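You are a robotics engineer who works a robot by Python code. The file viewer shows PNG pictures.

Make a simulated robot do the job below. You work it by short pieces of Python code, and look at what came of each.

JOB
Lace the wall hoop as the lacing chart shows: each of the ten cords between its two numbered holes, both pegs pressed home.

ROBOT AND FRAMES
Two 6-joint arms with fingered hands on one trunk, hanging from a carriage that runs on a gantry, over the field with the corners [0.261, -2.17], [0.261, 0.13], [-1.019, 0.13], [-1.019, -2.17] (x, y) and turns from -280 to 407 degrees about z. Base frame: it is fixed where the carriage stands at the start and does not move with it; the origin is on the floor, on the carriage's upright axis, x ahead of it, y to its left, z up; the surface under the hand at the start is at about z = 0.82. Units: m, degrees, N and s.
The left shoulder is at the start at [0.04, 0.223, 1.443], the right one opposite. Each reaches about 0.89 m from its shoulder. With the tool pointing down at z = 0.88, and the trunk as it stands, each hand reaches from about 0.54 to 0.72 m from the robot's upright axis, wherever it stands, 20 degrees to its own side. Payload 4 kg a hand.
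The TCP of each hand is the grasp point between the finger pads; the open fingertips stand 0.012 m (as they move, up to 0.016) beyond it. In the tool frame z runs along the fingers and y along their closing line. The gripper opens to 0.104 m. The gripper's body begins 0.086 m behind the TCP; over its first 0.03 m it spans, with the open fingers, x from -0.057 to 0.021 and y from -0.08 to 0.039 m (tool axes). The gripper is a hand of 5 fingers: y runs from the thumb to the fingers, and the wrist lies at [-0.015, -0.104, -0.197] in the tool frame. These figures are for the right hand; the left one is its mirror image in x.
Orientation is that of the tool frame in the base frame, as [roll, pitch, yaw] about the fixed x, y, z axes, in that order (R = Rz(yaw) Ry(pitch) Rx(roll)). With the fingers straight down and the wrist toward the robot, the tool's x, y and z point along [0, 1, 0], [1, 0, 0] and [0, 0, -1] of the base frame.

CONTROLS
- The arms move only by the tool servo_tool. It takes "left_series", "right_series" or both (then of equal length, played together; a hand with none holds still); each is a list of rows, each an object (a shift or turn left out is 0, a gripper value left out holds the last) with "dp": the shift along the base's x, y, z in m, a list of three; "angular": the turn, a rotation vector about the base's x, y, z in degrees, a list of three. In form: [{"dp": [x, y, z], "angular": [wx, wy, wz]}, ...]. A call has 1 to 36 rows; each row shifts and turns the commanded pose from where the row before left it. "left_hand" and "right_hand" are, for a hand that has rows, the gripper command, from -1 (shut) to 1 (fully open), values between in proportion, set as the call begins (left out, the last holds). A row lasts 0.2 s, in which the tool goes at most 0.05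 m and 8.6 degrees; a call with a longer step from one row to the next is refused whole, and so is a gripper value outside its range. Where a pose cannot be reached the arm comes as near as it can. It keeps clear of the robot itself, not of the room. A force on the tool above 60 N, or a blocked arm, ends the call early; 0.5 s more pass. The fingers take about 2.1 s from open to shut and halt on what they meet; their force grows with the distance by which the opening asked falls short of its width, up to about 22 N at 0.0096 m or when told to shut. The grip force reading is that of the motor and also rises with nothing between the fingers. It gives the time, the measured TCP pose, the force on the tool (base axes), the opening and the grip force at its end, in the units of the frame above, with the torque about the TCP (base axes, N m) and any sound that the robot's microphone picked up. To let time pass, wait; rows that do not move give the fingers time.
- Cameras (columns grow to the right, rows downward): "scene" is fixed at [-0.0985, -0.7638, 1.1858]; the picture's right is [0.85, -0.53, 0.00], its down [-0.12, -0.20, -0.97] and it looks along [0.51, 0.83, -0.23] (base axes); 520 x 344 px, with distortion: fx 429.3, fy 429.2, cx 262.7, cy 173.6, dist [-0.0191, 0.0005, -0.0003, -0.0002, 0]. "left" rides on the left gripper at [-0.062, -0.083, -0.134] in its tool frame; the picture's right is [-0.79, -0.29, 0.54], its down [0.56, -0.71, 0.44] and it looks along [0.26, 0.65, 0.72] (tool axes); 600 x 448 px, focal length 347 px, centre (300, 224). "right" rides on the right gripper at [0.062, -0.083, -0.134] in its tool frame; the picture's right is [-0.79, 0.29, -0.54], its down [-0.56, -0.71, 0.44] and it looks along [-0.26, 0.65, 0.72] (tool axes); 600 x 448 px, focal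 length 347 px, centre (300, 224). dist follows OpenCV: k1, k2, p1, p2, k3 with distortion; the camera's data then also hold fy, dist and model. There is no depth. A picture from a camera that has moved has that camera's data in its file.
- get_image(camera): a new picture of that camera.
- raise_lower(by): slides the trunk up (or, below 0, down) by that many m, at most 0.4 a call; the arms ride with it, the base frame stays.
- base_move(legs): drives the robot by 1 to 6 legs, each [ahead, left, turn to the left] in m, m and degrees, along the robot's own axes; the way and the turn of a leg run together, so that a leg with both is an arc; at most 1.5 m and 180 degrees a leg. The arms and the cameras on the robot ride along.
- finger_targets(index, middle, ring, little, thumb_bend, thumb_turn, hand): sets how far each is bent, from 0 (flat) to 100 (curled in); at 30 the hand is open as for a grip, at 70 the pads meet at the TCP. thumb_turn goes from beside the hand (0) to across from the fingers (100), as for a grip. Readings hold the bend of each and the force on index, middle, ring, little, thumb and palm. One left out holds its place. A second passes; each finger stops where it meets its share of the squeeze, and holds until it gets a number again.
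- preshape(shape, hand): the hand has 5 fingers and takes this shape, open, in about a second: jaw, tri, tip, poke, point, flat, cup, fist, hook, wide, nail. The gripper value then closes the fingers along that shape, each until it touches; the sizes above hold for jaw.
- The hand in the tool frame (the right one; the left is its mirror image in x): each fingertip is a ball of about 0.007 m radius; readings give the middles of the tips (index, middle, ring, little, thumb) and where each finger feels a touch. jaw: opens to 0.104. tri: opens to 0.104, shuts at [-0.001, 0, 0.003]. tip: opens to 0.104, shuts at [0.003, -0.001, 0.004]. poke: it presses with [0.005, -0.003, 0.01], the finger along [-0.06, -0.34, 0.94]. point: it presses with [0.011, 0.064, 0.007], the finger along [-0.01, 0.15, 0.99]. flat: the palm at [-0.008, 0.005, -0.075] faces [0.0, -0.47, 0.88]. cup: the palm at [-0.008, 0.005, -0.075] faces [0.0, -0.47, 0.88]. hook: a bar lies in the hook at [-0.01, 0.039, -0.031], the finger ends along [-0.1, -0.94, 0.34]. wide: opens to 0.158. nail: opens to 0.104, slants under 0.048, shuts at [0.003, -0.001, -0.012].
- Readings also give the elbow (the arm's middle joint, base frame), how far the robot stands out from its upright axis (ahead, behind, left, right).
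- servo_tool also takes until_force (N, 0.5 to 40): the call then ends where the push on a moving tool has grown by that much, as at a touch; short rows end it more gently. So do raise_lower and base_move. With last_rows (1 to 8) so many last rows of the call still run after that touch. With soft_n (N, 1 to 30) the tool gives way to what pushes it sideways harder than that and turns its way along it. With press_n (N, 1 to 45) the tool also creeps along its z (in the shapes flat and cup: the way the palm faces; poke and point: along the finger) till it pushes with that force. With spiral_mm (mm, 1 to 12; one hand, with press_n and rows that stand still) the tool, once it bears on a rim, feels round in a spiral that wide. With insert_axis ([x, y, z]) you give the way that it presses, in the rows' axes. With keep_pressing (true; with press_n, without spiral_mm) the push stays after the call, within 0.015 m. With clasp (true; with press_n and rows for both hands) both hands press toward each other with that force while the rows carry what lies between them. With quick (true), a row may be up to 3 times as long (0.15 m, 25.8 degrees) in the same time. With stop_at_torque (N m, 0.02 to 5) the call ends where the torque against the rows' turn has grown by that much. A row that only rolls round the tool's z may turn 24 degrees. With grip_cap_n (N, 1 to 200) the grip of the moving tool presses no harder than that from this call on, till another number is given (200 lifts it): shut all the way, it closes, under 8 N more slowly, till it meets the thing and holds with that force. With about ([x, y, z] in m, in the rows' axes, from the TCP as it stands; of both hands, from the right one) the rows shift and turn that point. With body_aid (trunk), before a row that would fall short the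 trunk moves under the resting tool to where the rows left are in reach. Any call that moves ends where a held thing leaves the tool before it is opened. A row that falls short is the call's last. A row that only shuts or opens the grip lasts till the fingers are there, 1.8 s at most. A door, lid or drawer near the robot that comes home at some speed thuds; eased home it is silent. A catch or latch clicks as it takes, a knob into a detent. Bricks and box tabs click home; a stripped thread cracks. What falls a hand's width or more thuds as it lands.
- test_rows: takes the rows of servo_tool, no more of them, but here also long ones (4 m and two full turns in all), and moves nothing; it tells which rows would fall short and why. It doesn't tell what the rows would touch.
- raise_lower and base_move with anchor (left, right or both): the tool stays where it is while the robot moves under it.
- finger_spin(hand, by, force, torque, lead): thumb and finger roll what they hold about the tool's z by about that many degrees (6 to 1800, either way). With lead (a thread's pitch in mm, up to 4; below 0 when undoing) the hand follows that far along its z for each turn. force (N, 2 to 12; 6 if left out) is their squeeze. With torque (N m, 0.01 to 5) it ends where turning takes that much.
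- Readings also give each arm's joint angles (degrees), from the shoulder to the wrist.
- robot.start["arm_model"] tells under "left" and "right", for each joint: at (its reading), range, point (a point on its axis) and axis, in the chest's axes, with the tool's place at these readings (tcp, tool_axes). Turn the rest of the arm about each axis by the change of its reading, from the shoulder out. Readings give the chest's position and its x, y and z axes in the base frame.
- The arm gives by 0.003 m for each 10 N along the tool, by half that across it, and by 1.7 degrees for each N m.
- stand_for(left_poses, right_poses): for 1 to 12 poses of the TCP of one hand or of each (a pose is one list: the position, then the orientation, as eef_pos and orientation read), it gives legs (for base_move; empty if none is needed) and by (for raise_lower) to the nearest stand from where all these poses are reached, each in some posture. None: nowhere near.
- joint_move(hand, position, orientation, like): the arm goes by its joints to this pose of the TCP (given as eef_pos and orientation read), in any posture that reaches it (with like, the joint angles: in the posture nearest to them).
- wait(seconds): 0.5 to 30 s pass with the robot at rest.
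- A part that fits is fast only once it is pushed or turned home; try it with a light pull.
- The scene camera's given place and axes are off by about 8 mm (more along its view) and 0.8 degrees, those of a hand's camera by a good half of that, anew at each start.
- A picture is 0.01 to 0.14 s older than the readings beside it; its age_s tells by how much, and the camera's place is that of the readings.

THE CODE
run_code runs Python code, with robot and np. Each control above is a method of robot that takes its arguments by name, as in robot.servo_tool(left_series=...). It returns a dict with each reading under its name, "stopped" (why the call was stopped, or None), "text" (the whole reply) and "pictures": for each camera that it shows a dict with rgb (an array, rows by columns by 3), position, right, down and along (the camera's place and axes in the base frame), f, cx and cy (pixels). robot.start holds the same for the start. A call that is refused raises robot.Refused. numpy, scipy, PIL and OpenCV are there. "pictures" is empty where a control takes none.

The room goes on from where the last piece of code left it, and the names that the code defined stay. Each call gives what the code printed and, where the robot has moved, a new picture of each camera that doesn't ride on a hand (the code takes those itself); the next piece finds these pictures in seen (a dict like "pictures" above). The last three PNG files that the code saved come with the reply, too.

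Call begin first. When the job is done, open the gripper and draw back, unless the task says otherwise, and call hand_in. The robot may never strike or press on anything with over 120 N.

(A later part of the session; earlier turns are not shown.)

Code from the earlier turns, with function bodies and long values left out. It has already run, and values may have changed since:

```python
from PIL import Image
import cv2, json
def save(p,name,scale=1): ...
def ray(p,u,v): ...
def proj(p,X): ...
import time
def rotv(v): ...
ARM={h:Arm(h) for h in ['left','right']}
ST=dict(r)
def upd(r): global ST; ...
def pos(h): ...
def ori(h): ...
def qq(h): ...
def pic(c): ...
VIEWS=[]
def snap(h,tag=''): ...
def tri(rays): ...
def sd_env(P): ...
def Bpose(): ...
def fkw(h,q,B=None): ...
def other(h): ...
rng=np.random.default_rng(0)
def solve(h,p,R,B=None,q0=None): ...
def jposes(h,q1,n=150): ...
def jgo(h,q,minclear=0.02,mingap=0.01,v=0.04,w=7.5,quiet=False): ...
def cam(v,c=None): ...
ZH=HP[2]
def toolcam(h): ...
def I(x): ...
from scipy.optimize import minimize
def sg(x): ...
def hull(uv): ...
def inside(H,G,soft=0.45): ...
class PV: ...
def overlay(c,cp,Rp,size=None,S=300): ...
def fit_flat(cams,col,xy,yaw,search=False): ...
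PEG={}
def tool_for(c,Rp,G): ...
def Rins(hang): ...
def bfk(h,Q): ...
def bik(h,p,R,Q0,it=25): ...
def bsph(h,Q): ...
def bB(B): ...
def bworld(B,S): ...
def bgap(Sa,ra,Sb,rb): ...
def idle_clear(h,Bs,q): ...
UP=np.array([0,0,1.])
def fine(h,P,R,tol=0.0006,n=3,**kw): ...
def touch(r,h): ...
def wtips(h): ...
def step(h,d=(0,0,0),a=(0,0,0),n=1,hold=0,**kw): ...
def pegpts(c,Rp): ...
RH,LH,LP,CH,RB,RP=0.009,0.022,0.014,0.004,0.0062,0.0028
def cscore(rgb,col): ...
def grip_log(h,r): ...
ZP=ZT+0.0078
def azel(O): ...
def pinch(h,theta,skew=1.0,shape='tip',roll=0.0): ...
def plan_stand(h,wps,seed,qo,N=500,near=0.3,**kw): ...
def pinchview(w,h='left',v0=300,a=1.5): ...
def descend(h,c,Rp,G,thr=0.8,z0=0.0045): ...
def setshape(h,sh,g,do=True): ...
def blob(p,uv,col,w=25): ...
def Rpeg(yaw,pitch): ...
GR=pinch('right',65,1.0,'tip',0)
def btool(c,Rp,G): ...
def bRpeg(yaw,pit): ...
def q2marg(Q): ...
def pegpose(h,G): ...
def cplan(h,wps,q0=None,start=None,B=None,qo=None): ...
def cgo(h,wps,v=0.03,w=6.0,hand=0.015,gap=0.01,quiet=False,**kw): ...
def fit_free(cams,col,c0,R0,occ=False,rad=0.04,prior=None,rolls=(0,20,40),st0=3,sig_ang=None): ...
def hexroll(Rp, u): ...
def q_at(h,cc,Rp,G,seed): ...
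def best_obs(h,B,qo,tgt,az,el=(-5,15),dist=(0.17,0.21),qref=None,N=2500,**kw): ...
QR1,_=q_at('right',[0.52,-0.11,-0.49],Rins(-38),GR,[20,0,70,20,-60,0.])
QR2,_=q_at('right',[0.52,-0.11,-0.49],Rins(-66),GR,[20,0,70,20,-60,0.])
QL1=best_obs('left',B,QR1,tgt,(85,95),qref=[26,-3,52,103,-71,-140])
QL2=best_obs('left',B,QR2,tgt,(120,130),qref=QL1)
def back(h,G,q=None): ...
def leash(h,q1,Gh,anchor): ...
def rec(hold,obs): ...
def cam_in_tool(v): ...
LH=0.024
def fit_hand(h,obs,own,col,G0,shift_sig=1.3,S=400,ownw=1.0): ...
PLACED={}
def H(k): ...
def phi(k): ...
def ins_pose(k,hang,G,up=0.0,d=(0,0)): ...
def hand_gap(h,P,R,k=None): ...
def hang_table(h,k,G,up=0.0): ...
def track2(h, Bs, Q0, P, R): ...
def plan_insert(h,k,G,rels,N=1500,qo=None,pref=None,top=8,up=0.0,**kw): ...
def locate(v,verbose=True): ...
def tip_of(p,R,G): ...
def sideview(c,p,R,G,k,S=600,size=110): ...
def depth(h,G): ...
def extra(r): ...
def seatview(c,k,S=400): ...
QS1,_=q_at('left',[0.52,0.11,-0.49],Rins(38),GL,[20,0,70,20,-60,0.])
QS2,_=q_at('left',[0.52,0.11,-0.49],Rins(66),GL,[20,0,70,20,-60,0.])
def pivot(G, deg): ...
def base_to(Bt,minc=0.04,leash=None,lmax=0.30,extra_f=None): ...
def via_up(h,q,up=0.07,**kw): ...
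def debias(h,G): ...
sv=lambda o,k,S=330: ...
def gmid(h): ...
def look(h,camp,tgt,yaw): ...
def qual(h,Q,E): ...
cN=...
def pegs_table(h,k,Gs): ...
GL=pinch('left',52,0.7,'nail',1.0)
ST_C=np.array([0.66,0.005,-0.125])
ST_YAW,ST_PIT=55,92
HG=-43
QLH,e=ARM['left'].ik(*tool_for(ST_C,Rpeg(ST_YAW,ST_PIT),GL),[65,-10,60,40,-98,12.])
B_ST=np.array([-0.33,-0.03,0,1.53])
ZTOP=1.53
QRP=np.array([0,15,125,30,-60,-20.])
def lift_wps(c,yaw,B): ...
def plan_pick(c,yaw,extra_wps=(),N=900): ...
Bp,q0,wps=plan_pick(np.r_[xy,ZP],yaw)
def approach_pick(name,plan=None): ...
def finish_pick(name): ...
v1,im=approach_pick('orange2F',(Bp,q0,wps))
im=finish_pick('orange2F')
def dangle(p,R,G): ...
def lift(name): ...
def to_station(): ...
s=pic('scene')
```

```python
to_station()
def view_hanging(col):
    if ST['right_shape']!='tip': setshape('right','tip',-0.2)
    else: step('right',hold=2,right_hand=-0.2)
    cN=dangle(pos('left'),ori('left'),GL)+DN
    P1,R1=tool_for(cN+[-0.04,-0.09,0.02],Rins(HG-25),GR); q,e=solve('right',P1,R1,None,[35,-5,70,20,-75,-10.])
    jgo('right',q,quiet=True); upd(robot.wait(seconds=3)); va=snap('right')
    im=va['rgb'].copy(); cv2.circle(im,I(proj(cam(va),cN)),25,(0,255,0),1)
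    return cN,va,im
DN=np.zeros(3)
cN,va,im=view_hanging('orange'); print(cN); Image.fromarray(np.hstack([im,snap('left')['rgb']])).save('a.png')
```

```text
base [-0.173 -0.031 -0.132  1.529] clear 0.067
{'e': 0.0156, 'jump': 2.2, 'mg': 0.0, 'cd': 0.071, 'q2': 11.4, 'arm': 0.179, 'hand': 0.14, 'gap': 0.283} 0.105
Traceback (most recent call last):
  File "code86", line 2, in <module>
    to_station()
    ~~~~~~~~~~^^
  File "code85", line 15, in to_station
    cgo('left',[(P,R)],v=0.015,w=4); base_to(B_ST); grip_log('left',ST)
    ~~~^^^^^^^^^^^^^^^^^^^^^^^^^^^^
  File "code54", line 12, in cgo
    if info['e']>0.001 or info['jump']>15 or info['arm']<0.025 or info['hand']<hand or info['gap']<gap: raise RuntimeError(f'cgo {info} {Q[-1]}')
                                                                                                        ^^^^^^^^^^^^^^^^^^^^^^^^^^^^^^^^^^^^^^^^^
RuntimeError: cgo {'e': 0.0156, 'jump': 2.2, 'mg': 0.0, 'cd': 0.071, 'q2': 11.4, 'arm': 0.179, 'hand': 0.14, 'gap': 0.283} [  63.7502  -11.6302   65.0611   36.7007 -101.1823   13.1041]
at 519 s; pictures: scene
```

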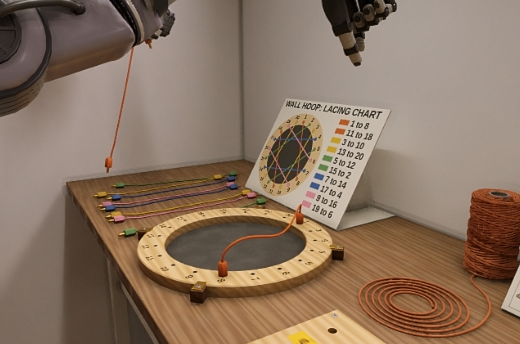

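```python
def to_station():
    nclear=lambda B: sd_env(dangle(*fkw('left',qq('left'),B),GL)-[0,0,0.025])+0.01
    B=Bpose(); Bm=np.array([min(B[0],-0.17),-0.03,0,ZTOP]); base_to(Bm,extra_f=nclear); upd(robot.wait(seconds=1.5))
    ps=jposes('left',QLH,30); m=min(sd_env(dangle(p,R_,GL)-[0,0,0.025]) for p,R_ in ps); zmin=min(dangle(p,R_,GL)[2] for p,R_ in ps); print('hanging clear',round(m,3),round(zmin,3))
    if m<0.04: raise RuntimeError('hanging peg too low')
    jgo('left',QLH,v=0.015,w=4); base_to(B_ST); grip_log('left',ST)
to_station()
def view_hanging(col):
    if ST['right_shape']!='tip': setshape('right','tip',-0.2)
    else: step('right',hold=2,right_hand=-0.2)
    cN=dangle(pos('left'),ori('left'),GL)+DN
    P1,R1=tool_for(cN+[-0.04,-0.09,0.02],Rins(HG-25),GR); q,e=solve('right',P1,R1,None,[35,-5,70,20,-75,-10.])
    jgo('right',q,quiet=True); upd(robot.wait(seconds=5)); va=snap('right')
    im=va['rgb'].copy(); cv2.circle(im,I(proj(cam(va),cN)),25,(0,255,0),1)
    return cN,va,im
DN=np.zeros(3)
cN,va,im=view_hanging('orange'); print(cN); Image.fromarray(np.hstack([im,snap('left')['rgb']])).save('a.png')
```

```text
base [-0.173 -0.031 -0.132  1.529] clear 0.117
hanging clear 0.107 0.952
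left jgo None q [  63.7  -11.5   65.5   37.  -101.4   13.3] dq 0.4 t 532.9
base [-0.329 -0.03  -0.092  1.528] clear 0.14
t 534.6 w 0.0109 gf 9.0 ff [7.9, 0.0, 0.0, 0.1, 8.0, 0.1] F [0.2, 0.3, -0.1] [-0.0072  0.0102 -0.0122] [ 0.     -0.0147 -0.0126] ['left_touch: [[-0.0034, 0.0063, -0.0093], -, -, -, [-0.0016, -0.0102, -0.012]]'] None
[ 0.3131 -0.0502  1.1076]
at 544 s; pictures: scene, a.png
```

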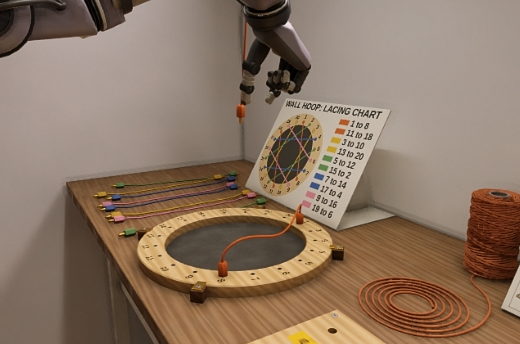

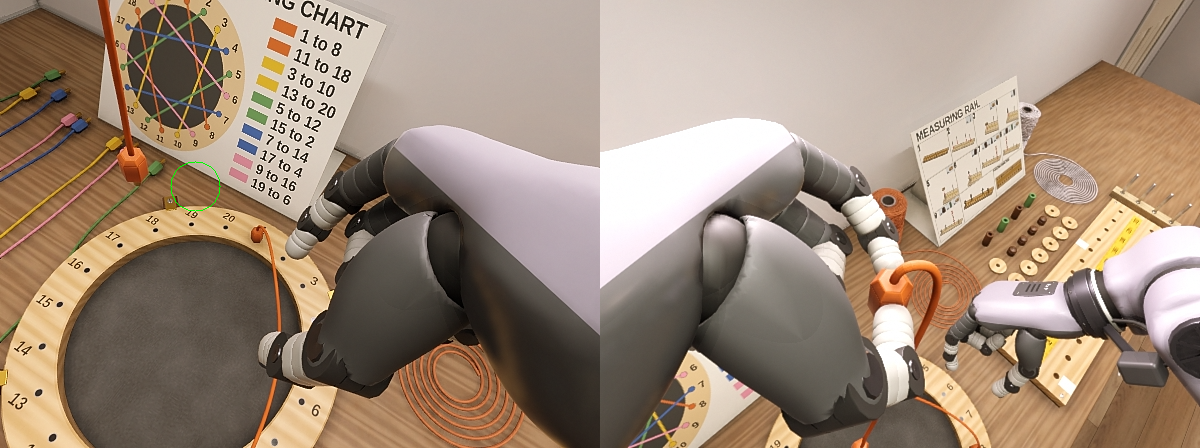

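```python
ST_PIT=78; QLH,e=ARM['left'].ik(*tool_for(ST_C+[-0.01,0.01,0],Rpeg(ST_YAW-5,ST_PIT),GL),QLH); print(QLH,e,q2marg(QLH[None]))
def find_head(v,col,guess,w=80):
    c=cam(v); uv=proj(c,guess); s=np.clip(cscore(v['rgb'],col),0,1).astype(np.float32); rad=0.008*c['f']/((guess-c['position'])@c['along'])
    k=int(rad)*2+1; K=cv2.getStructuringElement(cv2.MORPH_ELLIPSE,(k,k)).astype(np.float32); m=cv2.filter2D(s,-1,K/K.sum())
    m=cv2.GaussianBlur(m,(0,0),rad*0.5); yy,xx=np.mgrid[:448,:600]; m[np.hypot(xx-uv[0],yy-uv[1])>w]=0; j=np.unravel_index(m.argmax(),m.shape)
    return np.array([j[1],j[0]],float),m.max()
jgo('left',QLH,v=0.01,w=2); upd(robot.wait(seconds=8)); va=snap('right'); cN=dangle(pos('left'),ori('left'),GL)
step('right',[0.05,0,0.0],n=3); upd(robot.wait(seconds=1)); vb=snap('right')
ua,ma=find_head(va,'orange',cN,100); ub,mb=find_head(vb,'orange',cN,100); X,er=tri([ray(cam(va),*ua),ray(cam(vb),*ub)]); print(X,er,ma,mb,(X-cN)*1000)
im=[]
for v,u in ((va,ua),(vb,ub)):
    x=v['rgb'].copy(); cv2.circle(x,I(u),25,(0,255,0),1); im.append(x)
Image.fromarray(np.hstack(im+[snap('left')['rgb']])).save('a.png')
```

```text
[  63.2772  -15.0993   69.4661   25.1248 -105.6674    2.3153] 1.6329370183329008e-08 [7.9007]
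left jgo None q [  63.1  -15.1   69.8   25.1 -105.9    2.5] dq 0.3 t 549.4
[ 0.3065 -0.0382  1.082 ] [0.47, 0.47] 0.6488534 0.61405325 [  5.7502   0.961  -22.5747]
at 560 s; pictures: scene, a.png
```

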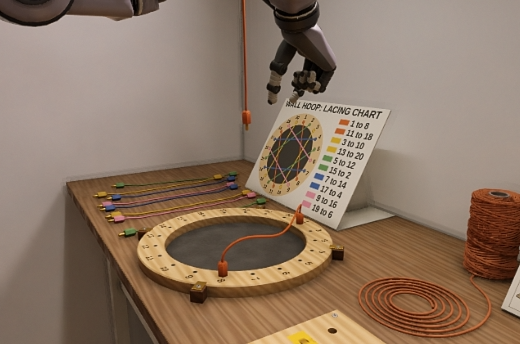

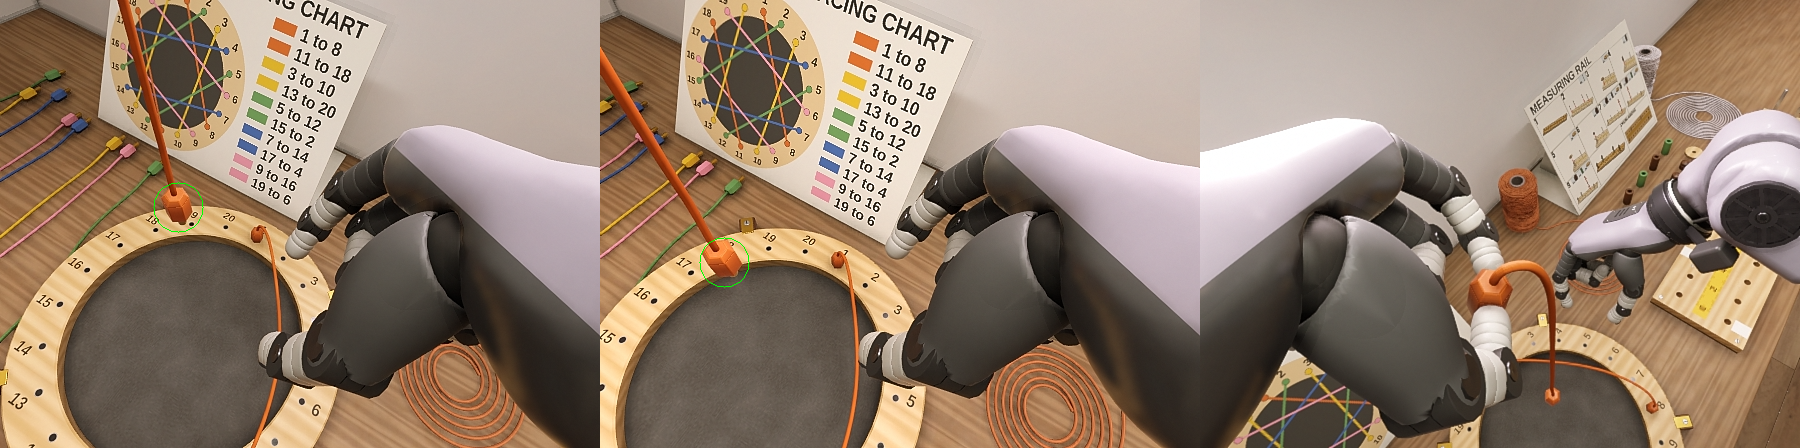

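```python
DN=np.array([0.005,0.001,-0.0225])
def fit_hang(cams,col,c0,hang):
    pv=[PV(c,col,c0,0.028,False) for c in cams]; R0=Rins(hang)
    def f(x,soft): return -sum(p.score(c0+x[:3]/1000,R0@rotv([x[3]*6,0,0]),soft) for p in pv)
    def nm(x,soft,st): return minimize(f,x,args=(soft,),method='Nelder-Mead',options=dict(initial_simplex=np.vstack([x,x+np.eye(4)*st]),xatol=0.04,fatol=2e-3,maxfev=250))
    o=nm(np.zeros(4),1.2,2.5); o=min([nm(np.r_[o.x[:3],ro],0.45,0.8) for ro in (0,5)],key=lambda o:o.fun)
    return c0+o.x[:3]/1000,R0@rotv([o.x[3]*6,0,0]),-o.fun/len(pv)
def grab(col,X,va):
    P,R=tool_for(X,Rins(HG),GR); cgo('right',[(P-0.055*R[:,2]+0.012*Rins(HG)[:,2],R)],quiet=True); upd(robot.wait(seconds=1)); vb=snap('right')
    c_,R_,sc=fit_hang([cam(va),cam(vb)],col,X,HG); print('hang fit',((c_-X)*1000).round(1),round(sc,1),'flat off',round(hexroll(R_,Rins(HG)[:,1])))
    if np.linalg.norm(c_-X)>0.012 or sc<1.0: raise RuntimeError('hanging peg fit doubtful')
    P,R=tool_for(c_,Rins(HG),GR); cgo('right',[(P-0.02*R[:,2],R),(P,R)],v=0.01,quiet=True); upd(robot.wait(seconds=0.5)); vc=snap('right')
    cs=[cam(va),cam(vb),cam(vc)]; c2,R2,sc=fit_hang(cs,col,c_,HG); off=hexroll(R2,Rins(HG)[:,1]); print('again',((c2-c_)*1000).round(1),round(sc,1),'flat off',round(off))
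    out=[overlay(c,c2,R2,S=300) for c in cs]
    # noise-free lateral place from the last picture: where the head's ray meets the fitted height
    cc=cam(vc); c3,R3,sc3=fit_hang([cc],col,c2,HG); o,d=cc['position'],c3-cc['position']; c3=o+d*(c2[2]-o[2])/d[2]
    tc=toolcam('right'); Rc=np.array([cc['right'],cc['down'],cc['along']]).T; Rt=np.array([tc['right'],tc['down'],tc['along']]).T
    Rw=Rc@Rt.T; pw=cc['position']-Rw@tc['position']; d=c3+[0,0,0.0005]-(pw+Rw@GR[0]); print('centre by',(d*1000).round(1))
    step('right',d,hold=3,right_hand=-0.5); out.append(cv2.resize(pinchview(snap('right'),'right',a=1.1),(300,300)))
    r=step('right',hold=3,right_hand=-1,grip_cap_n=4); r=step('right',hold=3); out.append(cv2.resize(pinchview(snap('right'),'right',a=1.1),(300,300)))
    r=step('right',hold=4,right_hand=-1,grip_cap_n=14); grip_log('right',r); out.append(cv2.resize(pinchview(snap('right'),'right',a=1.1),(300,300)))
    return np.hstack(out)
im=grab('orange',X,va); Image.fromarray(im).save('a.png')
```

```text
hang fit [0.5 1.2 4.2] 8.8 flat off 12
again [-0.2 -0.4 -0. ] 7.5 flat off 12
centre by [ 0.4 -0.4 -1.4]
t 569.4 w 0.0109 gf 14.1 ff [13.9, 0.1, 0.0, 0.0, 13.9, 0.0] F [0.2, 0.17, -0.06] [0.0059 0.0122 0.004 ] [-0.0018 -0.0121  0.0018] ['right_touch: [[0.0051, 0.008, 0.004], -, -, -, [0.0001, -0.007, 0.0019]]'] None
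at 569 s; pictures: scene, a.png
```

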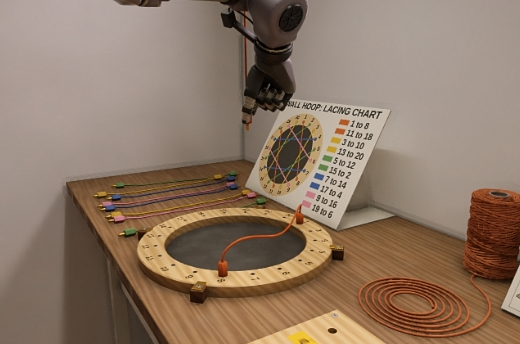

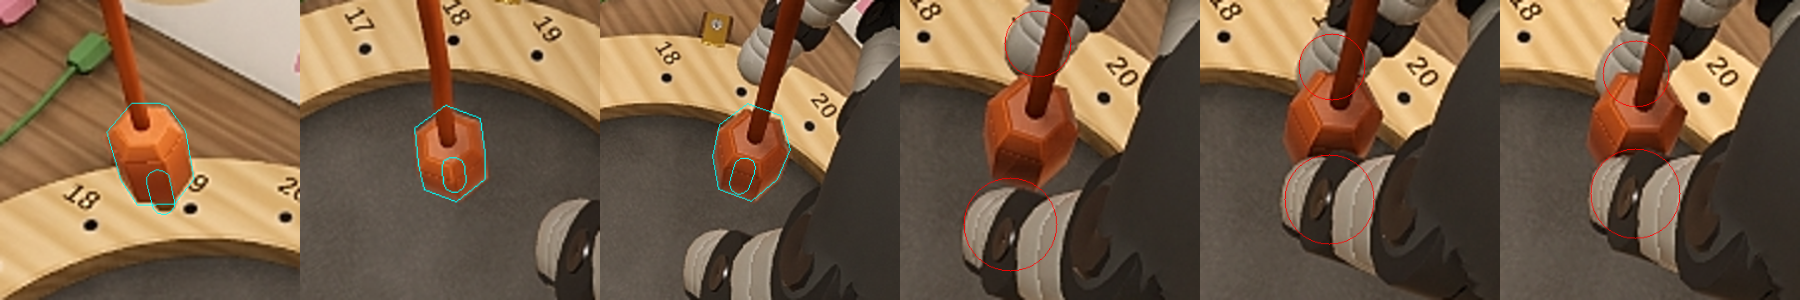

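```python
GG={'left':GL,'right':GR}
def jgo2(h,q,lmax=0.325,anchor=None,**kw):
    a=back(other(h),GG[other(h)]) if anchor is None else anchor
    L=leash(h,q,GG[h],a); L0=np.linalg.norm(back(h,GG[h])-a)
    if L>max(lmax,L0+0.001): raise RuntimeError(f'leash {L:.3f}')
    return jgo(h,q,v=kw.pop('v',0.028),w=kw.pop('w',6.5),quiet=True,**kw)
MEAS={}
def measure(col):
    step('left',[-0.01,0.07,-0.05],n=4)
    jgo2('left',QS2); jgo2('right',QRM); jgo2('left',QS1)
    jgo2('right',QL1); l1=rec('left','right'); lown=snap('left'); jgo2('left',QS2); jgo2('right',QL2); l2=rec('left','right')
    jgo2('right',QRM); jgo2('left',QLM); jgo2('right',QR1); jgo2('left',QL1); r1=rec('right','left'); rown=snap('right'); jgo2('right',QR2); jgo2('left',QL2); r2=rec('right','left')
    jgo2('left',QLM)
    MEAS.update(l=(l1,l2,lown),r=(r1,r2,rown))
def measure_fit(col):
    l1,l2,lown=MEAS['l']; r1,r2,rown=MEAS['r']
    Gl,im1=fit_hand('left',[l1,l2],lown,col,GL,S=300); Gr,im2=fit_hand('right',[r1,r2],rown,col,GR,S=300)
    return debias('left',Gl),debias('right',Gr),np.hstack([im1,im2])
QLM,_=q_at('left',[0.52,0.13,-0.47],Rins(45),GL,[20,0,70,20,-60,0.]); QRM,_=q_at('right',[0.52,-0.13,-0.47],Rins(-45),GR,[20,0,70,20,-60,0.])
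print(QLM,QRM)
measure('orange'); grip_log('left',ST); grip_log('right',ST)
GLm,GRm,im=measure_fit('orange'); Image.fromarray(im).save('a.png')
```

```text
[ 24.9345   2.381   74.069   47.7508 -90.1206 -20.4144] [ 20.0224  -2.09    86.9031  32.0269 -88.4275 -18.3151]
t 606.0 w 0.0098 gf 9.0 ff [8.7, 0.0, 0.0, 0.0, 8.9, 0.0] F [0.3, 0.3, -0.4] [-0.0067  0.0098 -0.0124] [ 0.0004 -0.0152 -0.0131] ['left_touch: [[-0.0035, 0.006, -0.0103], -, -, -, [-0.0009, -0.0092, -0.0116]]'] None
t 606.0 w 0.0099 gf 14.0 ff [14.0, 0.1, 0.1, 0.1, 14.0, 0.0] F [0.2, 0.2, -0.5] [0.0063 0.0118 0.0042] [ 0.0005 -0.0113  0.0025] ['right_touch: [[0.0051, 0.0077, 0.0042], -, -, -, [0.001, -0.007, 0.0032]]'] None
in hand: d mm (pin,side,up) [ 1.4 -0.1 -0.5] tilt [-6.3 -1.2] roll 37 shifts [-0.1 -0.  -1.2  0.6] score [np.float64(2.0), np.float64(4.7), np.float64(1.1)]
in hand: d mm (pin,side,up) [-3.   2.   1.1] tilt [-1.5  0.2] roll 20 shifts [ 2.3  2.7  1.6 -2.5] score [np.float64(1.1), np.float64(0.0), np.float64(1.2)]
at 606 s; pictures: scene, a.png
```

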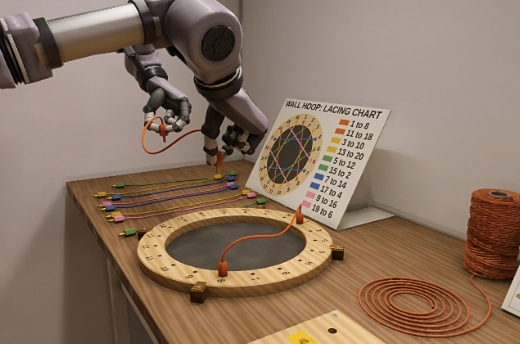

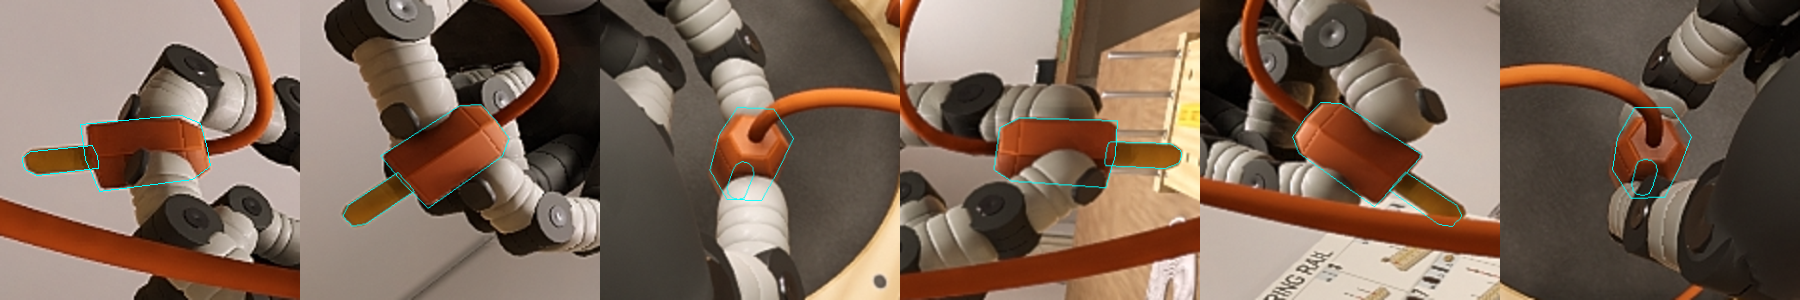

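```python
def pegscore(sub,col,ref):
    # colour closeness to the peg's own colour, in log-chromaticity; ref = (f1,f2)
    im=sub.astype(float)+6; f=np.stack([np.log(im[...,0]/im[...,1]),np.log(im[...,1]/im[...,2])],-1)-[0.10,0.08]
    r=np.array(ref)-[0.10,0.08]; n=np.linalg.norm(r); u=r/n; al=f@u; pe=np.abs(f@np.array([-u[1],u[0]]))
    return np.minimum(sg((al-0.52*n)/(0.22*n)),sg((0.30*np.maximum(al,0.6*n)+0.04-pe)/0.08))
class PV2(PV):
    def __init__(s,c,col,c0,R0,occl,rad=0.036):
        s.c=c; uv=proj(c,c0); dist=(c0-c['position'])@c['along']; k=c['f']/dist; r=rad*k
        x0,x1,y0,y1=int(max(0,uv[0]-r)),int(min(600,uv[0]+r)),int(max(0,uv[1]-r)),int(min(448,uv[1]+r))
        sub=c['rgb'][y0:y1,x0:x1]; yy,xx=np.mgrid[y0:y1,x0:x1]; s.G=np.c_[xx.ravel(),yy.ravel()].astype(float); s.r=r
        hd,pn=pegpts(c0,R0); a=inside(hull(proj(c,hd)),s.G).reshape(xx.shape); b=inside(hull(proj(c,pn)),s.G).reshape(xx.shape)
        im=sub.astype(float)+6; f=np.stack([np.log(im[...,0]/im[...,1]),np.log(im[...,1]/im[...,2])],-1)
        m=(a>0.5)&(cscore(sub,col)>-0.6); ref=np.median(f[m],0) if m.sum()>30 else np.median(f[a>0.5],0)
        sh=pegscore(sub,col,ref).astype(np.float32); sp=pegscore(sub,'pin',(0.42,1.15)).astype(np.float32)
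        kk=int(0.0052*k)|1; op=cv2.morphologyEx(sh,cv2.MORPH_OPEN,cv2.getStructuringElement(cv2.MORPH_ELLIPSE,(kk,kk)))
        thin=(sh>0)&(cv2.dilate((op>0).astype(np.uint8),np.ones((3,3),np.uint8))==0); sh[thin]=-0.3
        oc=np.zeros(xx.shape,bool)
        for p_,rr in occl:
            if np.linalg.norm(p_-c['position'])<np.linalg.norm(c0-c['position'])-0.003:
                w=proj(c,p_); oc|=np.hypot(xx-w[0],yy-w[1])<(rr+0.0008)*c['f']/((p_-c['position'])@c['along'])
        sh[oc]=np.maximum(sh[oc],0); sp[oc]=np.maximum(sp[oc],0); s.sh=sh.ravel(); s.sp=sp.ravel(); s.shape=xx.shape
def fit_hand(h,obs,own,col,G0,shift_sig=1.6,S=300,usepin=True):
    cams=[cam_in_tool(o) for o in obs]+[dict(toolcam(h),rgb=own['rgb'])]; c0,R0=G0; n=len(obs); cx0=[(c['cx'],c['cy']) for c in cams]
    t=own['tips']; nail=t[0][2]<-0.004
    di=np.array([0,0.014,-0.007]) if nail else np.array([0,0.011,-0.012]); dt=np.array([0,-0.021,-0.004]) if nail else np.array([0,-0.011,-0.019])
    occl=[(t[0]+di*s,0.0072+0.001*s) for s in (0,0.5,1)]+[(t[4]+dt*s,0.0085+0.002*s) for s in (0,0.33,0.66,1)]
    def pose(x): return c0+x[:3]/1000,rotv(R0[:,1]*x[3]*2+R0[:,2]*x[4]*2)@R0@rotv([x[5]*6,0,0])
    def f(x,soft):
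        c,R=pose(x); s=0
        for i,p in enumerate(pv):
            if i<n and len(x)>6: p.c['cx'],p.c['cy']=cx0[i][0]+x[6+2*i],cx0[i][1]+x[7+2*i]
            s-=p.score(c,R,soft)
        return s+0.02*np.sum((x[6:]/shift_sig)**2)
    def nm(x,soft,st,mf): return minimize(f,x,args=(soft,),method='Nelder-Mead',options=dict(initial_simplex=np.vstack([x,x+np.eye(len(x))*st]),xatol=0.03,fatol=1e-3,maxfev=mf,adaptive=True))
    pv=[PV2(c,col,c0,R0,occl) for c in cams]; pv[-1].sp*=0
    o=nm(np.array([0,0,0,0,0,5.]),1.2,2.5,250); pv=[PV2(c,col,*pose(o.x),occl) for c in cams]; pv[-1].sp*=0
    o=nm(np.r_[o.x,np.zeros(2*n)],0.6,0.9,600); o=minimize(f,o.x,args=(0.45,),method='BFGS',options=dict(eps=0.03,maxiter=40,gtol=1e-3)); f(o.x,0.45)
    c,R=pose(o.x); Rn=rotv(R0[:,1]*o.x[3]*2+R0[:,2]*o.x[4]*2)@R0; tp=R0.T@(c+R[:,0]*0.026-c0-R0[:,0]*0.026)*1000
    print(h,'in hand: d',(R0.T@(c-c0)*1000).round(1),'tip',tp.round(1),'tilt',(o.x[3:5]*2).round(1),'roll',round(o.x[5]*6),'shifts',o.x[6:].round(1),'score',[round(float(p.score(c,R)),1) for p in pv])
    return (c,Rn),np.hstack([overlay(cc,c,R,S=S) for cc in cams])
shown=[v for v in VIEWS if 'hp' in v]
def ownafter(v): return VIEWS[v['i']+1]
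t0=time.time()
G1,im1=fit_hand('right',shown[0:2],ownafter(shown[0]),'orange',GR); G2,im2=fit_hand('left',shown[3:5],ownafter(shown[3]),'orange',GL)
l1,l2,lown=MEAS['l']; r1,r2,rown=MEAS['r']
G3,im3=fit_hand('right',[r1,r2],rown,'orange',GR); G4,im4=fit_hand('left',[l1,l2],lown,'orange',GL); print(time.time()-t0)
Image.fromarray(np.vstack([np.hstack([im1,im2]),np.hstack([im3,im4])])).save('a.png')
```

```text
right in hand: d [ 2.2 -1.3 -0.5] tip [ 2.1 -1.8  1.1] tilt [-3.4 -1.2] roll 26 shifts [ 1.8 -0.3 -2.4  2.4] score [8.8, 11.5, 1.6]
left in hand: d [ 0.3  2.5 -0.2] tip [0.2 1.9 1.7] tilt [-4.2 -1.4] roll 38 shifts [-1.9  1.7  0.4  1.4] score [6.1, 10.4, 3.5]
right in hand: d [-2.3 -0.3  1.1] tip [-2.4  0.1  2. ] tilt [-2.   0.9] roll 22 shifts [ 0.8  5.3 -2.  -0.2] score [8.8, 10.2, -0.4]
left in hand: d [1.4 2.  0.4] tip [1.3 1.1 2.4] tilt [-4.3 -1.9] roll 37 shifts [0.3 1.5 1.3 4. ] score [7.3, 10.5, 3.1]
102.44400310516357
at 606 s; pictures: a.png
```

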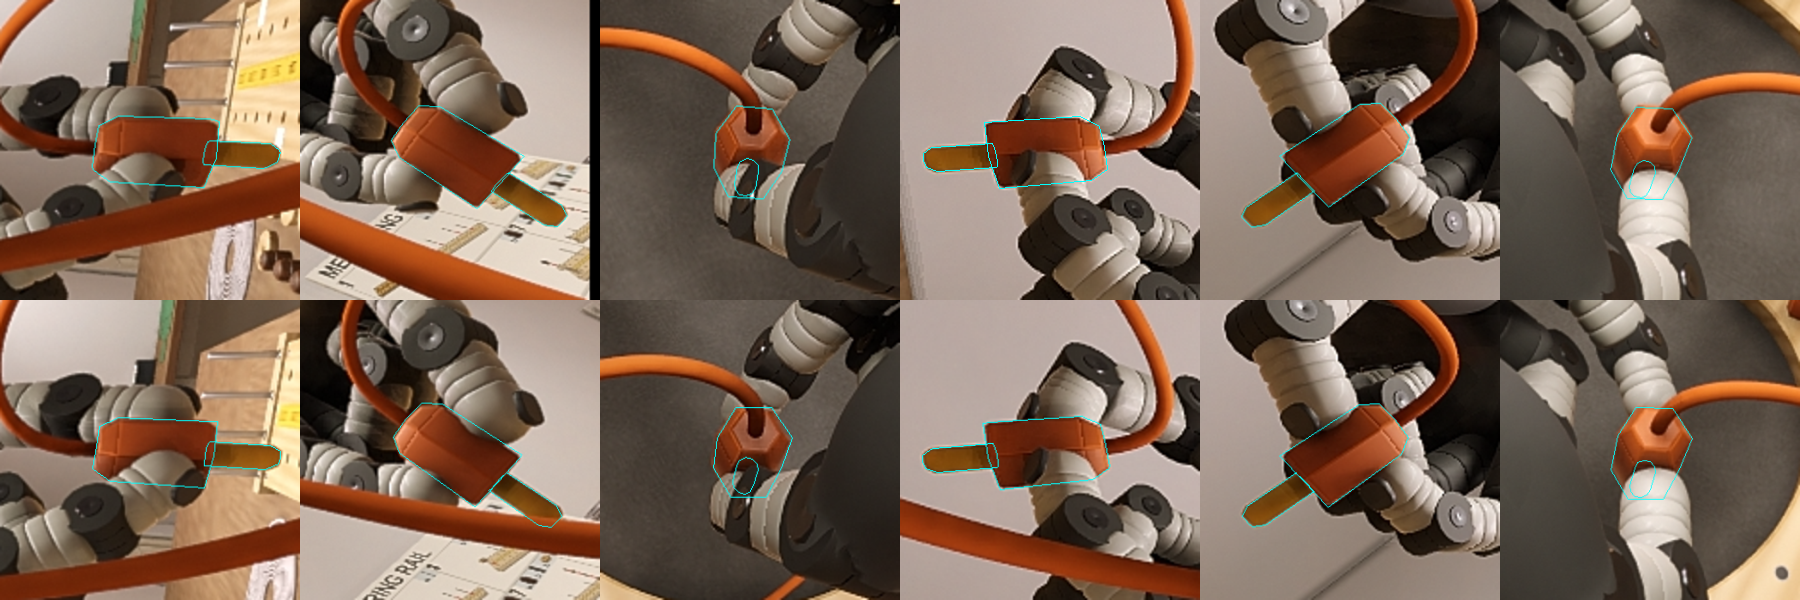

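```python
GRm,GLm=G3,G4
def plan_right(k,G,rels,pref=None,N=5000,x=(-0.5,0.05),y=(-0.35,0.125),hd=(-35,45)):
    rels=np.array(rels,float); gaps=np.array([hand_gap('right',*ins_pose(k,phi(k)+r,G,0),k) for r in rels])
    j=rng.integers(len(rels),size=N); hang=phi(k)+rels[j]
    # sample where the hole lies in the chest frame
    hdg=rng.uniform(*hd,N); loc=np.c_[rng.uniform(0.38,0.66,N),rng.uniform(-0.30,-0.02,N)]; cs,sn=np.cos(np.radians(hdg)),np.sin(np.radians(hdg))
    Bs=np.c_[H(k)[0]-(cs*loc[:,0]-sn*loc[:,1]),H(k)[1]-(sn*loc[:,0]+cs*loc[:,1]),hdg,rng.uniform(1.42,1.53,N)]
    ok=(Bs[:,0]<0.25)&(Bs[:,1]<0.122); Bs,hang,j,loc=Bs[ok],hang[ok],j[ok],loc[ok]; N=len(Bs)
    Rp=bRpeg(hang,np.full(N,90.)); PR=[btool(H(k)+[0,0,LH/2+u],Rp,G) for u in (0.11,0.05,0.0)]
    sc,Qs=track2('right',Bs,np.tile([10,5,85,20,-60,0.],(N,1)),[p[0] for p in PR],[p[1] for p in PR])
    sc=np.minimum.reduce([sc,gaps[j,2]/0.02,0.7+gaps[j,1]/0.01]); i=np.where(sc>0.45)[0]
    Bs,hang,j,loc,sc,Qs=Bs[i],hang[i],j[i],loc[i],sc[i],Qs[:,i]; N=len(i)
    # left hand: 0.24..0.27 from the hole, above and to the left
    az=np.radians(rng.uniform(55,125,N)); up=rng.uniform(0.11,0.17,N); dh=np.sqrt(rng.uniform(0.25,0.28,N)**2-up**2)
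    cL=np.c_[loc+dh[:,None]*np.c_[np.cos(az),np.sin(az)],ZH+0.012+up-Bs[:,3]]; hl=rng.uniform(25,65,N)
    QLf,E=bik('left',*btool(cL,bRpeg(hl,np.full(N,90.)),GL),np.tile(QLM,(N,1))); sl=qual('left',QLf,E)
    SL,rL=bsph('left',QLf); sl=np.minimum(sl,(sd_env(bworld(Bs,SL))-rL).min(1)/0.06)
    for Q in Qs: SR,rR=bsph('right',Q); sl=np.minimum(sl,bgap(SL,rL,SR,rR)/0.04)
    s=np.minimum(sc,sl); s2=np.minimum(s,0.9)-0.3*np.linalg.norm((Bs-Bpose())*[1,1,0.006,0.3],axis=1)-(0 if pref is None else 0.004*np.abs(rels[j]-pref))
    i=np.argmax(s2); print('right plan',k,'B',Bs[i].round(3),'rel',rels[j[i]],'scores',sc[i].round(2),sl[i].round(2),'qR',Qs[2][i].round(),'qL',QLf[i].round(),'gaps',(gaps[j[i]]*1000).round(),'n',N)
    return dict(k=k,B=Bs[i],hang=hang[i],qup=Qs[0][i],qL=QLf[i])
PR_=plan_right(11,GRm,[45,60,75,90],pref=65)
```

```text
right plan 11 B [-0.497  0.086  8.608  1.465] rel 75.0 scores 0.78 0.86 qR [ 18.  -4.  55.  -9. -35.  51.] qL [ 36.  -8.  50.  40. -82. -30.] gaps [ 11.  64. 201.] n 302
at 606 s; pictures: none, as the robot has not moved
```

```python
def goto_right(P):
    jgo2('left',QLM) if np.abs(qq('left')-QLM).max()>3 else None
    try: jgo2('right',P['qup'],lmax=0.31); jgo2('left',P['qL'],lmax=0.31)
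    except RuntimeError as e:
        print('other order:',e); jgo2('left',P['qL'],lmax=0.31); jgo2('right',P['qup'],lmax=0.31)
    base_to(P['B'])
def align(h,k,G,hang,heights=(0.022,0.0185,0.0165)):
    cgo(h,[ins_pose(k,hang,G,0.05),ins_pose(k,hang,G,heights[0])],v=0.015,hand=0.002,quiet=True); step(h,hold=1)
    for i,u in enumerate(heights):
        own=snap(h); p,R,cc,n=locate(own,False); e=tip_of(p,R,G)-H(k); g=1.0 if n>=2 else 0.6
        print('  tip over hole',k,(e*1000).round(1),'holes seen',n,'reading',((tip_of(own['tp'],own['tR'],G)-H(k))*1000).round(1))
        if i+1<len(heights): step(h,[-g*e[0],-g*e[1],heights[i+1]-LP-e[2]],hold=2)
    if np.linalg.norm(e[:2])>0.0006: step(h,[-0.7*g*e[0],-0.7*g*e[1],0],hold=1)
    return own,cc,e[2]
def enter(h,z0,dmax=0.0048,fmax=2.6):
    d=-z0; log=[]
    while d<dmax-1e-4:
        dz=min(0.0015 if d>-0.001 else 0.002,dmax-d); r=step(h,[0,0,-dz],hold=2); d+=dz; F=np.array(r[h+'_mean force']); log.append((round(d*1000,1),F.round(1).tolist()))
        if np.linalg.norm(F)>fmax: break
    print('  enter',log,r[h+'_finger forces']); return d,F
def press(h,d,cap=20,fz=11.5,n=22):
    r=step(h,hold=4,**{h+'_hand':-1},grip_cap_n=cap); F=np.array(r[h+'_mean force']); log=[]; z0=pos(h)[2]; snapd=False
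    for i in range(n):
        lat=np.clip(F[:2]*0.00035,-0.001,0.001)*(np.linalg.norm(F[:2])>0.6); dz=0.0014 if F[2]<6 else 0.0008 if F[2]<fz else 0
        r=step(h,[lat[0],lat[1],-dz],hold=2); F=np.array(r[h+'_mean force']); dd=d+z0-pos(h)[2]; log.append((round(dd*1000,1),F.round(1).tolist()))
        if r.get('heard'): print('  heard',r['heard']); snapd='snap' in r['heard']; break
        if dd>0.0175 or F[2]>16: break
    print('  press',log,r[h+'_finger forces'])
    if snapd: r=step(h,[0,0,-0.0008],hold=2); print('  seated push',r[h+'_mean force'],extra(r))
    return snapd
def release(h,k,hang,col):
    step(h,[0,0,0.002],hold=1); r=step(h,hold=4,**{h+'_hand':-0.52}); hv=Rins(hang)[:,2]
    r=step(h,0.008*hv+[0,0,0.016],n=4,until_force=3); s1=r['stopped']; r=step(h,0.02*hv+[0,0,0.05],n=6,hold=1,until_force=3); PLACED[k]=col
    print('  released',s1,r['stopped'],r[h+'_contact_force'],extra(r))
    own=snap(h); p,R,cc,n=locate(own,False); return np.hstack([own['rgb'],seatview(cc,k,448)])
goto_right(PR_); own,cc,z0=align('right',11,GRm,PR_['hang'])
Image.fromarray(np.hstack([own['rgb'],snap('left')['rgb']])).save('a.png')
```

```text
other order: leash 0.347
base [-0.494  0.082  8.65   1.465] clear 0.11
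  tip over hole 11 [-0.6  0.2  9.2] holes seen 9 reading [ 0.9 -1.   8.4]
  tip over hole 11 [0.5 0.  3.8] holes seen 9 reading [1.2 1.2 3.9]
  tip over hole 11 [-0.3  0.2  2.9] holes seen 8 reading [-0.4  0.5  2. ]
at 619 s; pictures: scene, a.png
```

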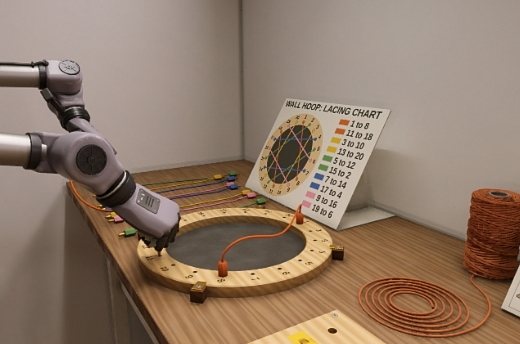

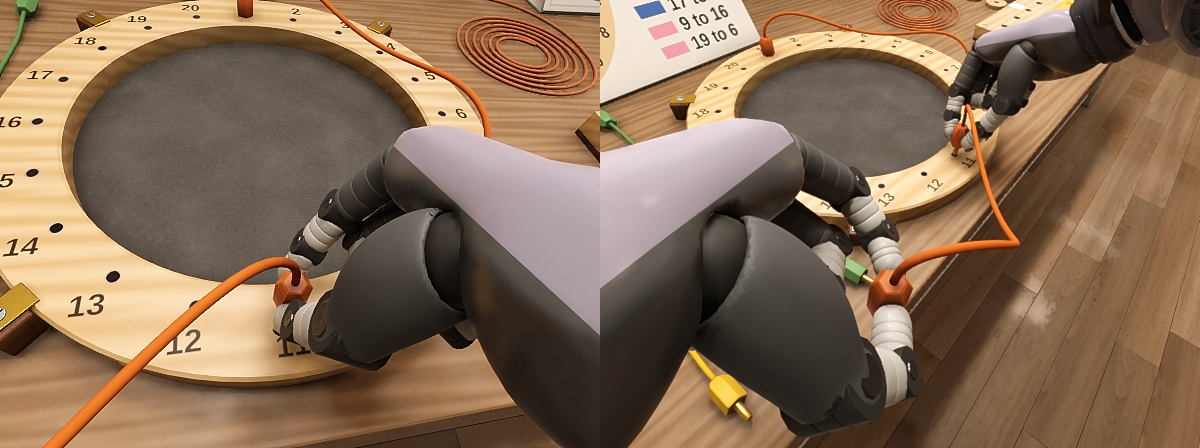

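```python
d,F=enter('right',z0)
if d>0.004:
    ok=press('right',d)
    if ok: im=release('right',11,PR_['hang'],'orange'); Image.fromarray(np.hstack([im,snap('left')['rgb']])).save('a.png')
```

```text
enter [(np.float64(-0.9), [-0.1, -0.1, -0.3]), (np.float64(0.6), [0.2, 0.2, -0.4]), (np.float64(2.1), [0.3, -0.5, 0.6]), (np.float64(3.6), [0.3, -0.4, 1.8]), (np.float64(4.8), [1.3, -0.7, 2.4])] [14.8, 0.0, 0.0, 0.1, 13.7, 0.1]
  heard snap
  press [(np.float64(5.3), [-0.2, 0.1, 2.1]), (np.float64(6.0), [-0.2, -0.2, 1.8]), (np.float64(7.5), [-0.8, -0.0, 3.7]), (np.float64(9.2), [-0.7, -0.3, 4.9]), (np.float64(9.7), [-0.8, -0.2, 5.4]), (np.float64(9.7), [-0.8, 0.5, 7.4]), (np.float64(11.1), [-0.7, -0.4, 7.2]), (np.float64(11.2), [-0.1, 0.1, 5.9]), (np.float64(12.6), [0.3, -0.0, 6.2])] [21.2, 0.0, 0.1, 0.1, 21.0, 0.0]
  seated push [-1.58, 1.08, 8.21] {}
  released None None [0.8, 0.0, -0.6] {}
at 637 s; pictures: scene, a.png
```

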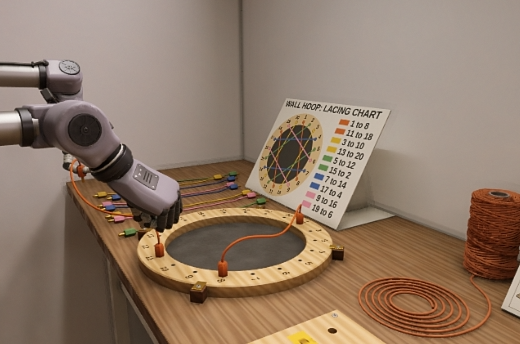

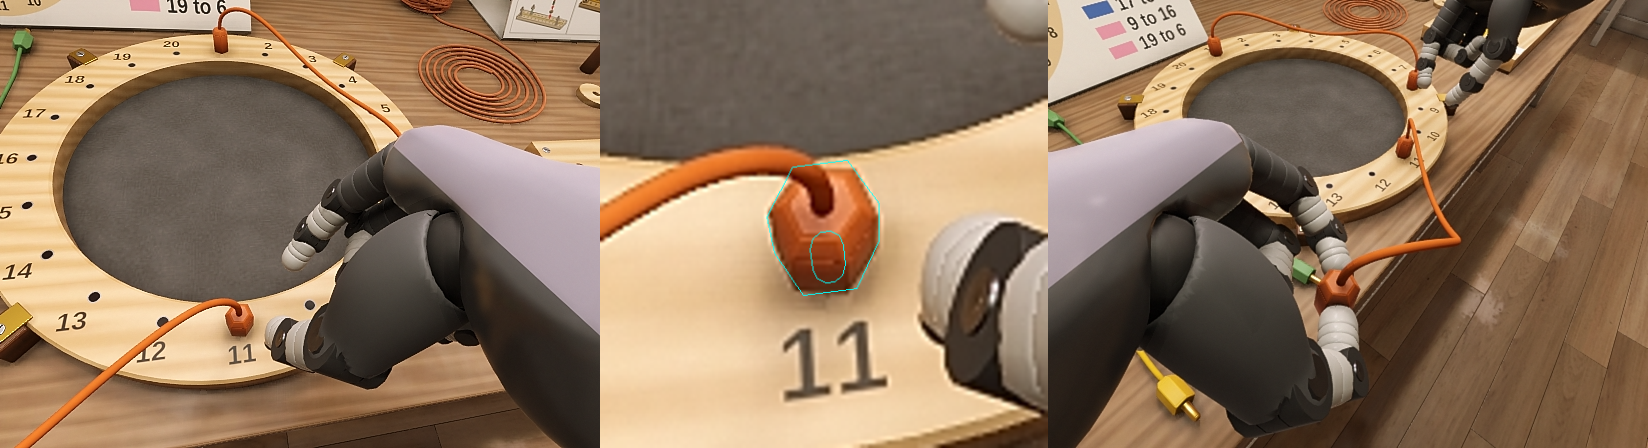

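```python
PIV=22
def plan_left(k,G,rels,pref=None,N=4000,hd=(-45,100)):
    Gp=pivot(G,PIV); rels=np.array(rels,float)
    gaps=np.array([np.minimum(hand_gap('left',*ins_pose(k,phi(k)+r,G,0.0095),k),hand_gap('left',*ins_pose(k,phi(k)+r,Gp,0),k)) for r in rels])
    j=rng.integers(len(rels),size=N); hang=phi(k)+rels[j]
    hdg=rng.uniform(*hd,N); loc=np.c_[rng.uniform(0.33,0.66,N),rng.uniform(0.0,0.42,N)]; cs,sn=np.cos(np.radians(hdg)),np.sin(np.radians(hdg))
    Bs=np.c_[H(k)[0]-(cs*loc[:,0]-sn*loc[:,1]),H(k)[1]-(sn*loc[:,0]+cs*loc[:,1]),hdg,rng.uniform(1.40,1.53,N)]
    ok=(Bs[:,0]<0.25)&(Bs[:,1]<0.122); Bs,hang,j=Bs[ok],hang[ok],j[ok]; N=len(Bs); Rp=bRpeg(hang,np.full(N,90.))
    PR=[btool(H(k)+[0,0,LH/2+u],Rp,g) for u,g in ((0.10,G),(0.05,G),(0.01,G),(0.005,pivot(G,11)),(0,Gp),(0.08,Gp))]
    sc,Qs=track2('left',Bs,np.tile([10,5,85,20,-60,0.],(N,1)),[p[0] for p in PR],[p[1] for p in PR])
    sc=np.minimum.reduce([sc,gaps[j,2]/0.02,0.7+gaps[j,1]/0.01,idle_clear('right',Bs,QRP)/0.06])
    s2=np.minimum(sc,0.9)-0.3*np.linalg.norm((Bs-Bpose())*[1,1,0.006,0.3],axis=1)-(0 if pref is None else 0.004*np.abs(rels[j]-pref))
    i=np.argmax(s2); print('left plan',k,'B',Bs[i].round(3),'rel',rels[j[i]],'score',sc[i].round(2),'q',Qs[2][i].round(),Qs[4][i].round(),'gaps',(gaps[j[i]]*1000).round())
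    return dict(k=k,B=Bs[i],hang=hang[i],qup=Qs[0][i])
def transit_left(P,G,anc,lmax=0.305):
    # staircase of base and arm moves along the line from (B0,q0) to (B1,q1)
    B0=Bpose(); q0=qq('left'); B1=P['B']; q1=P['qup']; qr=qq('right')
    def cost(Bs,Qs):
        p,R,_,_=bfk('left',Qs); bk=bworld(Bs,(p+R@(G[0]-0.012*G[1][:,0]))[:,None])[:,0]; S,r=bsph('left',Qs); d=sd_env(bworld(Bs,S))-r
        Sr,rr=bsph('right',qr[None])
        return np.min([lmax-np.linalg.norm(bk-anc,axis=1),d[:,:11].min(1)-0.04,d[:,11:].min(1)-0.05,idle_clear('right',Bs,qr)-0.04,bgap(S,r,Sr,rr)-0.02,q2marg(Qs)/1000])
    best=None
    for trial in range(500):
        n=1+trial//125; seq=[]; B=B0.copy(); q=q0.copy(); fr={o:np.r_[np.sort(rng.uniform(0.15,0.85,n-1)),1] for o in 'xtza'}; c=9
        for s in range(n):
            for o in rng.permutation(list('xtza')):
                Bn=B.copy(); qn_=q.copy()
                if o=='a': qn_=q0+(q1-q0)*fr[o][s]
                else: ix={'x':[0,1],'t':[2],'z':[3]}[o]; Bn[ix]=(B0+(B1-B0)*fr[o][s])[ix]
                u=np.linspace(0,1,7)[1:,None]; c=min(c,cost(B+(Bn-B)*u,q+(qn_-q)*u)); seq.append((o,Bn,qn_)); B,q=Bn,qn_
                if best is not None and c<best[0]: break
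            if best is not None and c<best[0]: break
        else:
            if best is None or c>best[0]: best=(c,seq)
        if best[0]>0 and trial>20: break
    print('transit margin',round(best[0],3),''.join(s[0] for s in best[1]))
    if best[0]<0: raise RuntimeError('no transit')
    for o,Bn,qn_ in best[1]:
        B=Bpose(); r=None
        if o=='a': jgo('left',qn_,v=0.025,w=6,quiet=True)
        if o=='z' and abs(Bn[3]-B[3])>0.004: r=robot.raise_lower(by=float(Bn[3]-B[3]))
        if o=='t' and abs(Bn[2]-B[2])>0.7: r=robot.base_move(legs=[[0,0,float(Bn[2]-B[2])]])
        if o=='x' and np.linalg.norm(Bn[:2]-B[:2])>0.005:
            d=rotv([0,0,-B[2]])[:2,:2]@(Bn[:2]-B[:2]); r=robot.base_move(legs=[[float(d[0]),float(d[1]),0]])
        if r is not None:
            upd(r)
            if r['stopped']: raise RuntimeError('base stopped: '+str(r['stopped']))
def park_right():
    step('right',[0,0,0.04],n=2); jgo('right',QRP,quiet=True)
park_right(); PL_=plan_left(18,GLm,[15,25,35,45],pref=25); transit_left(PL_,GLm,H(11)+[0,0,LH])
own,cc,z0=align('left',18,GLm,PL_['hang']); save(own,'a.png',1.3)
```

```text
left plan 18 B [ -0.294   0.05  -18.201   1.425] rel 25.0 score 0.95 q [ 30.  10.  47.  51. -45.   2.] [ 27.   2.  52.  13. -44.  16.] gaps [  2. 112.  94.]
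transit margin 0.003 txza
  tip over hole 18 [-0.5  1.3  8.1] holes seen 3 reading [0.  0.7 8.4]
  tip over hole 18 [ 0.5 -0.2  4. ] holes seen 3 reading [ 1.2 -1.   4.5]
  tip over hole 18 [-0.2  0.2  2.8] holes seen 3 reading [ 0.8 -0.3  2.6]
at 653 s; pictures: scene, a.png
```

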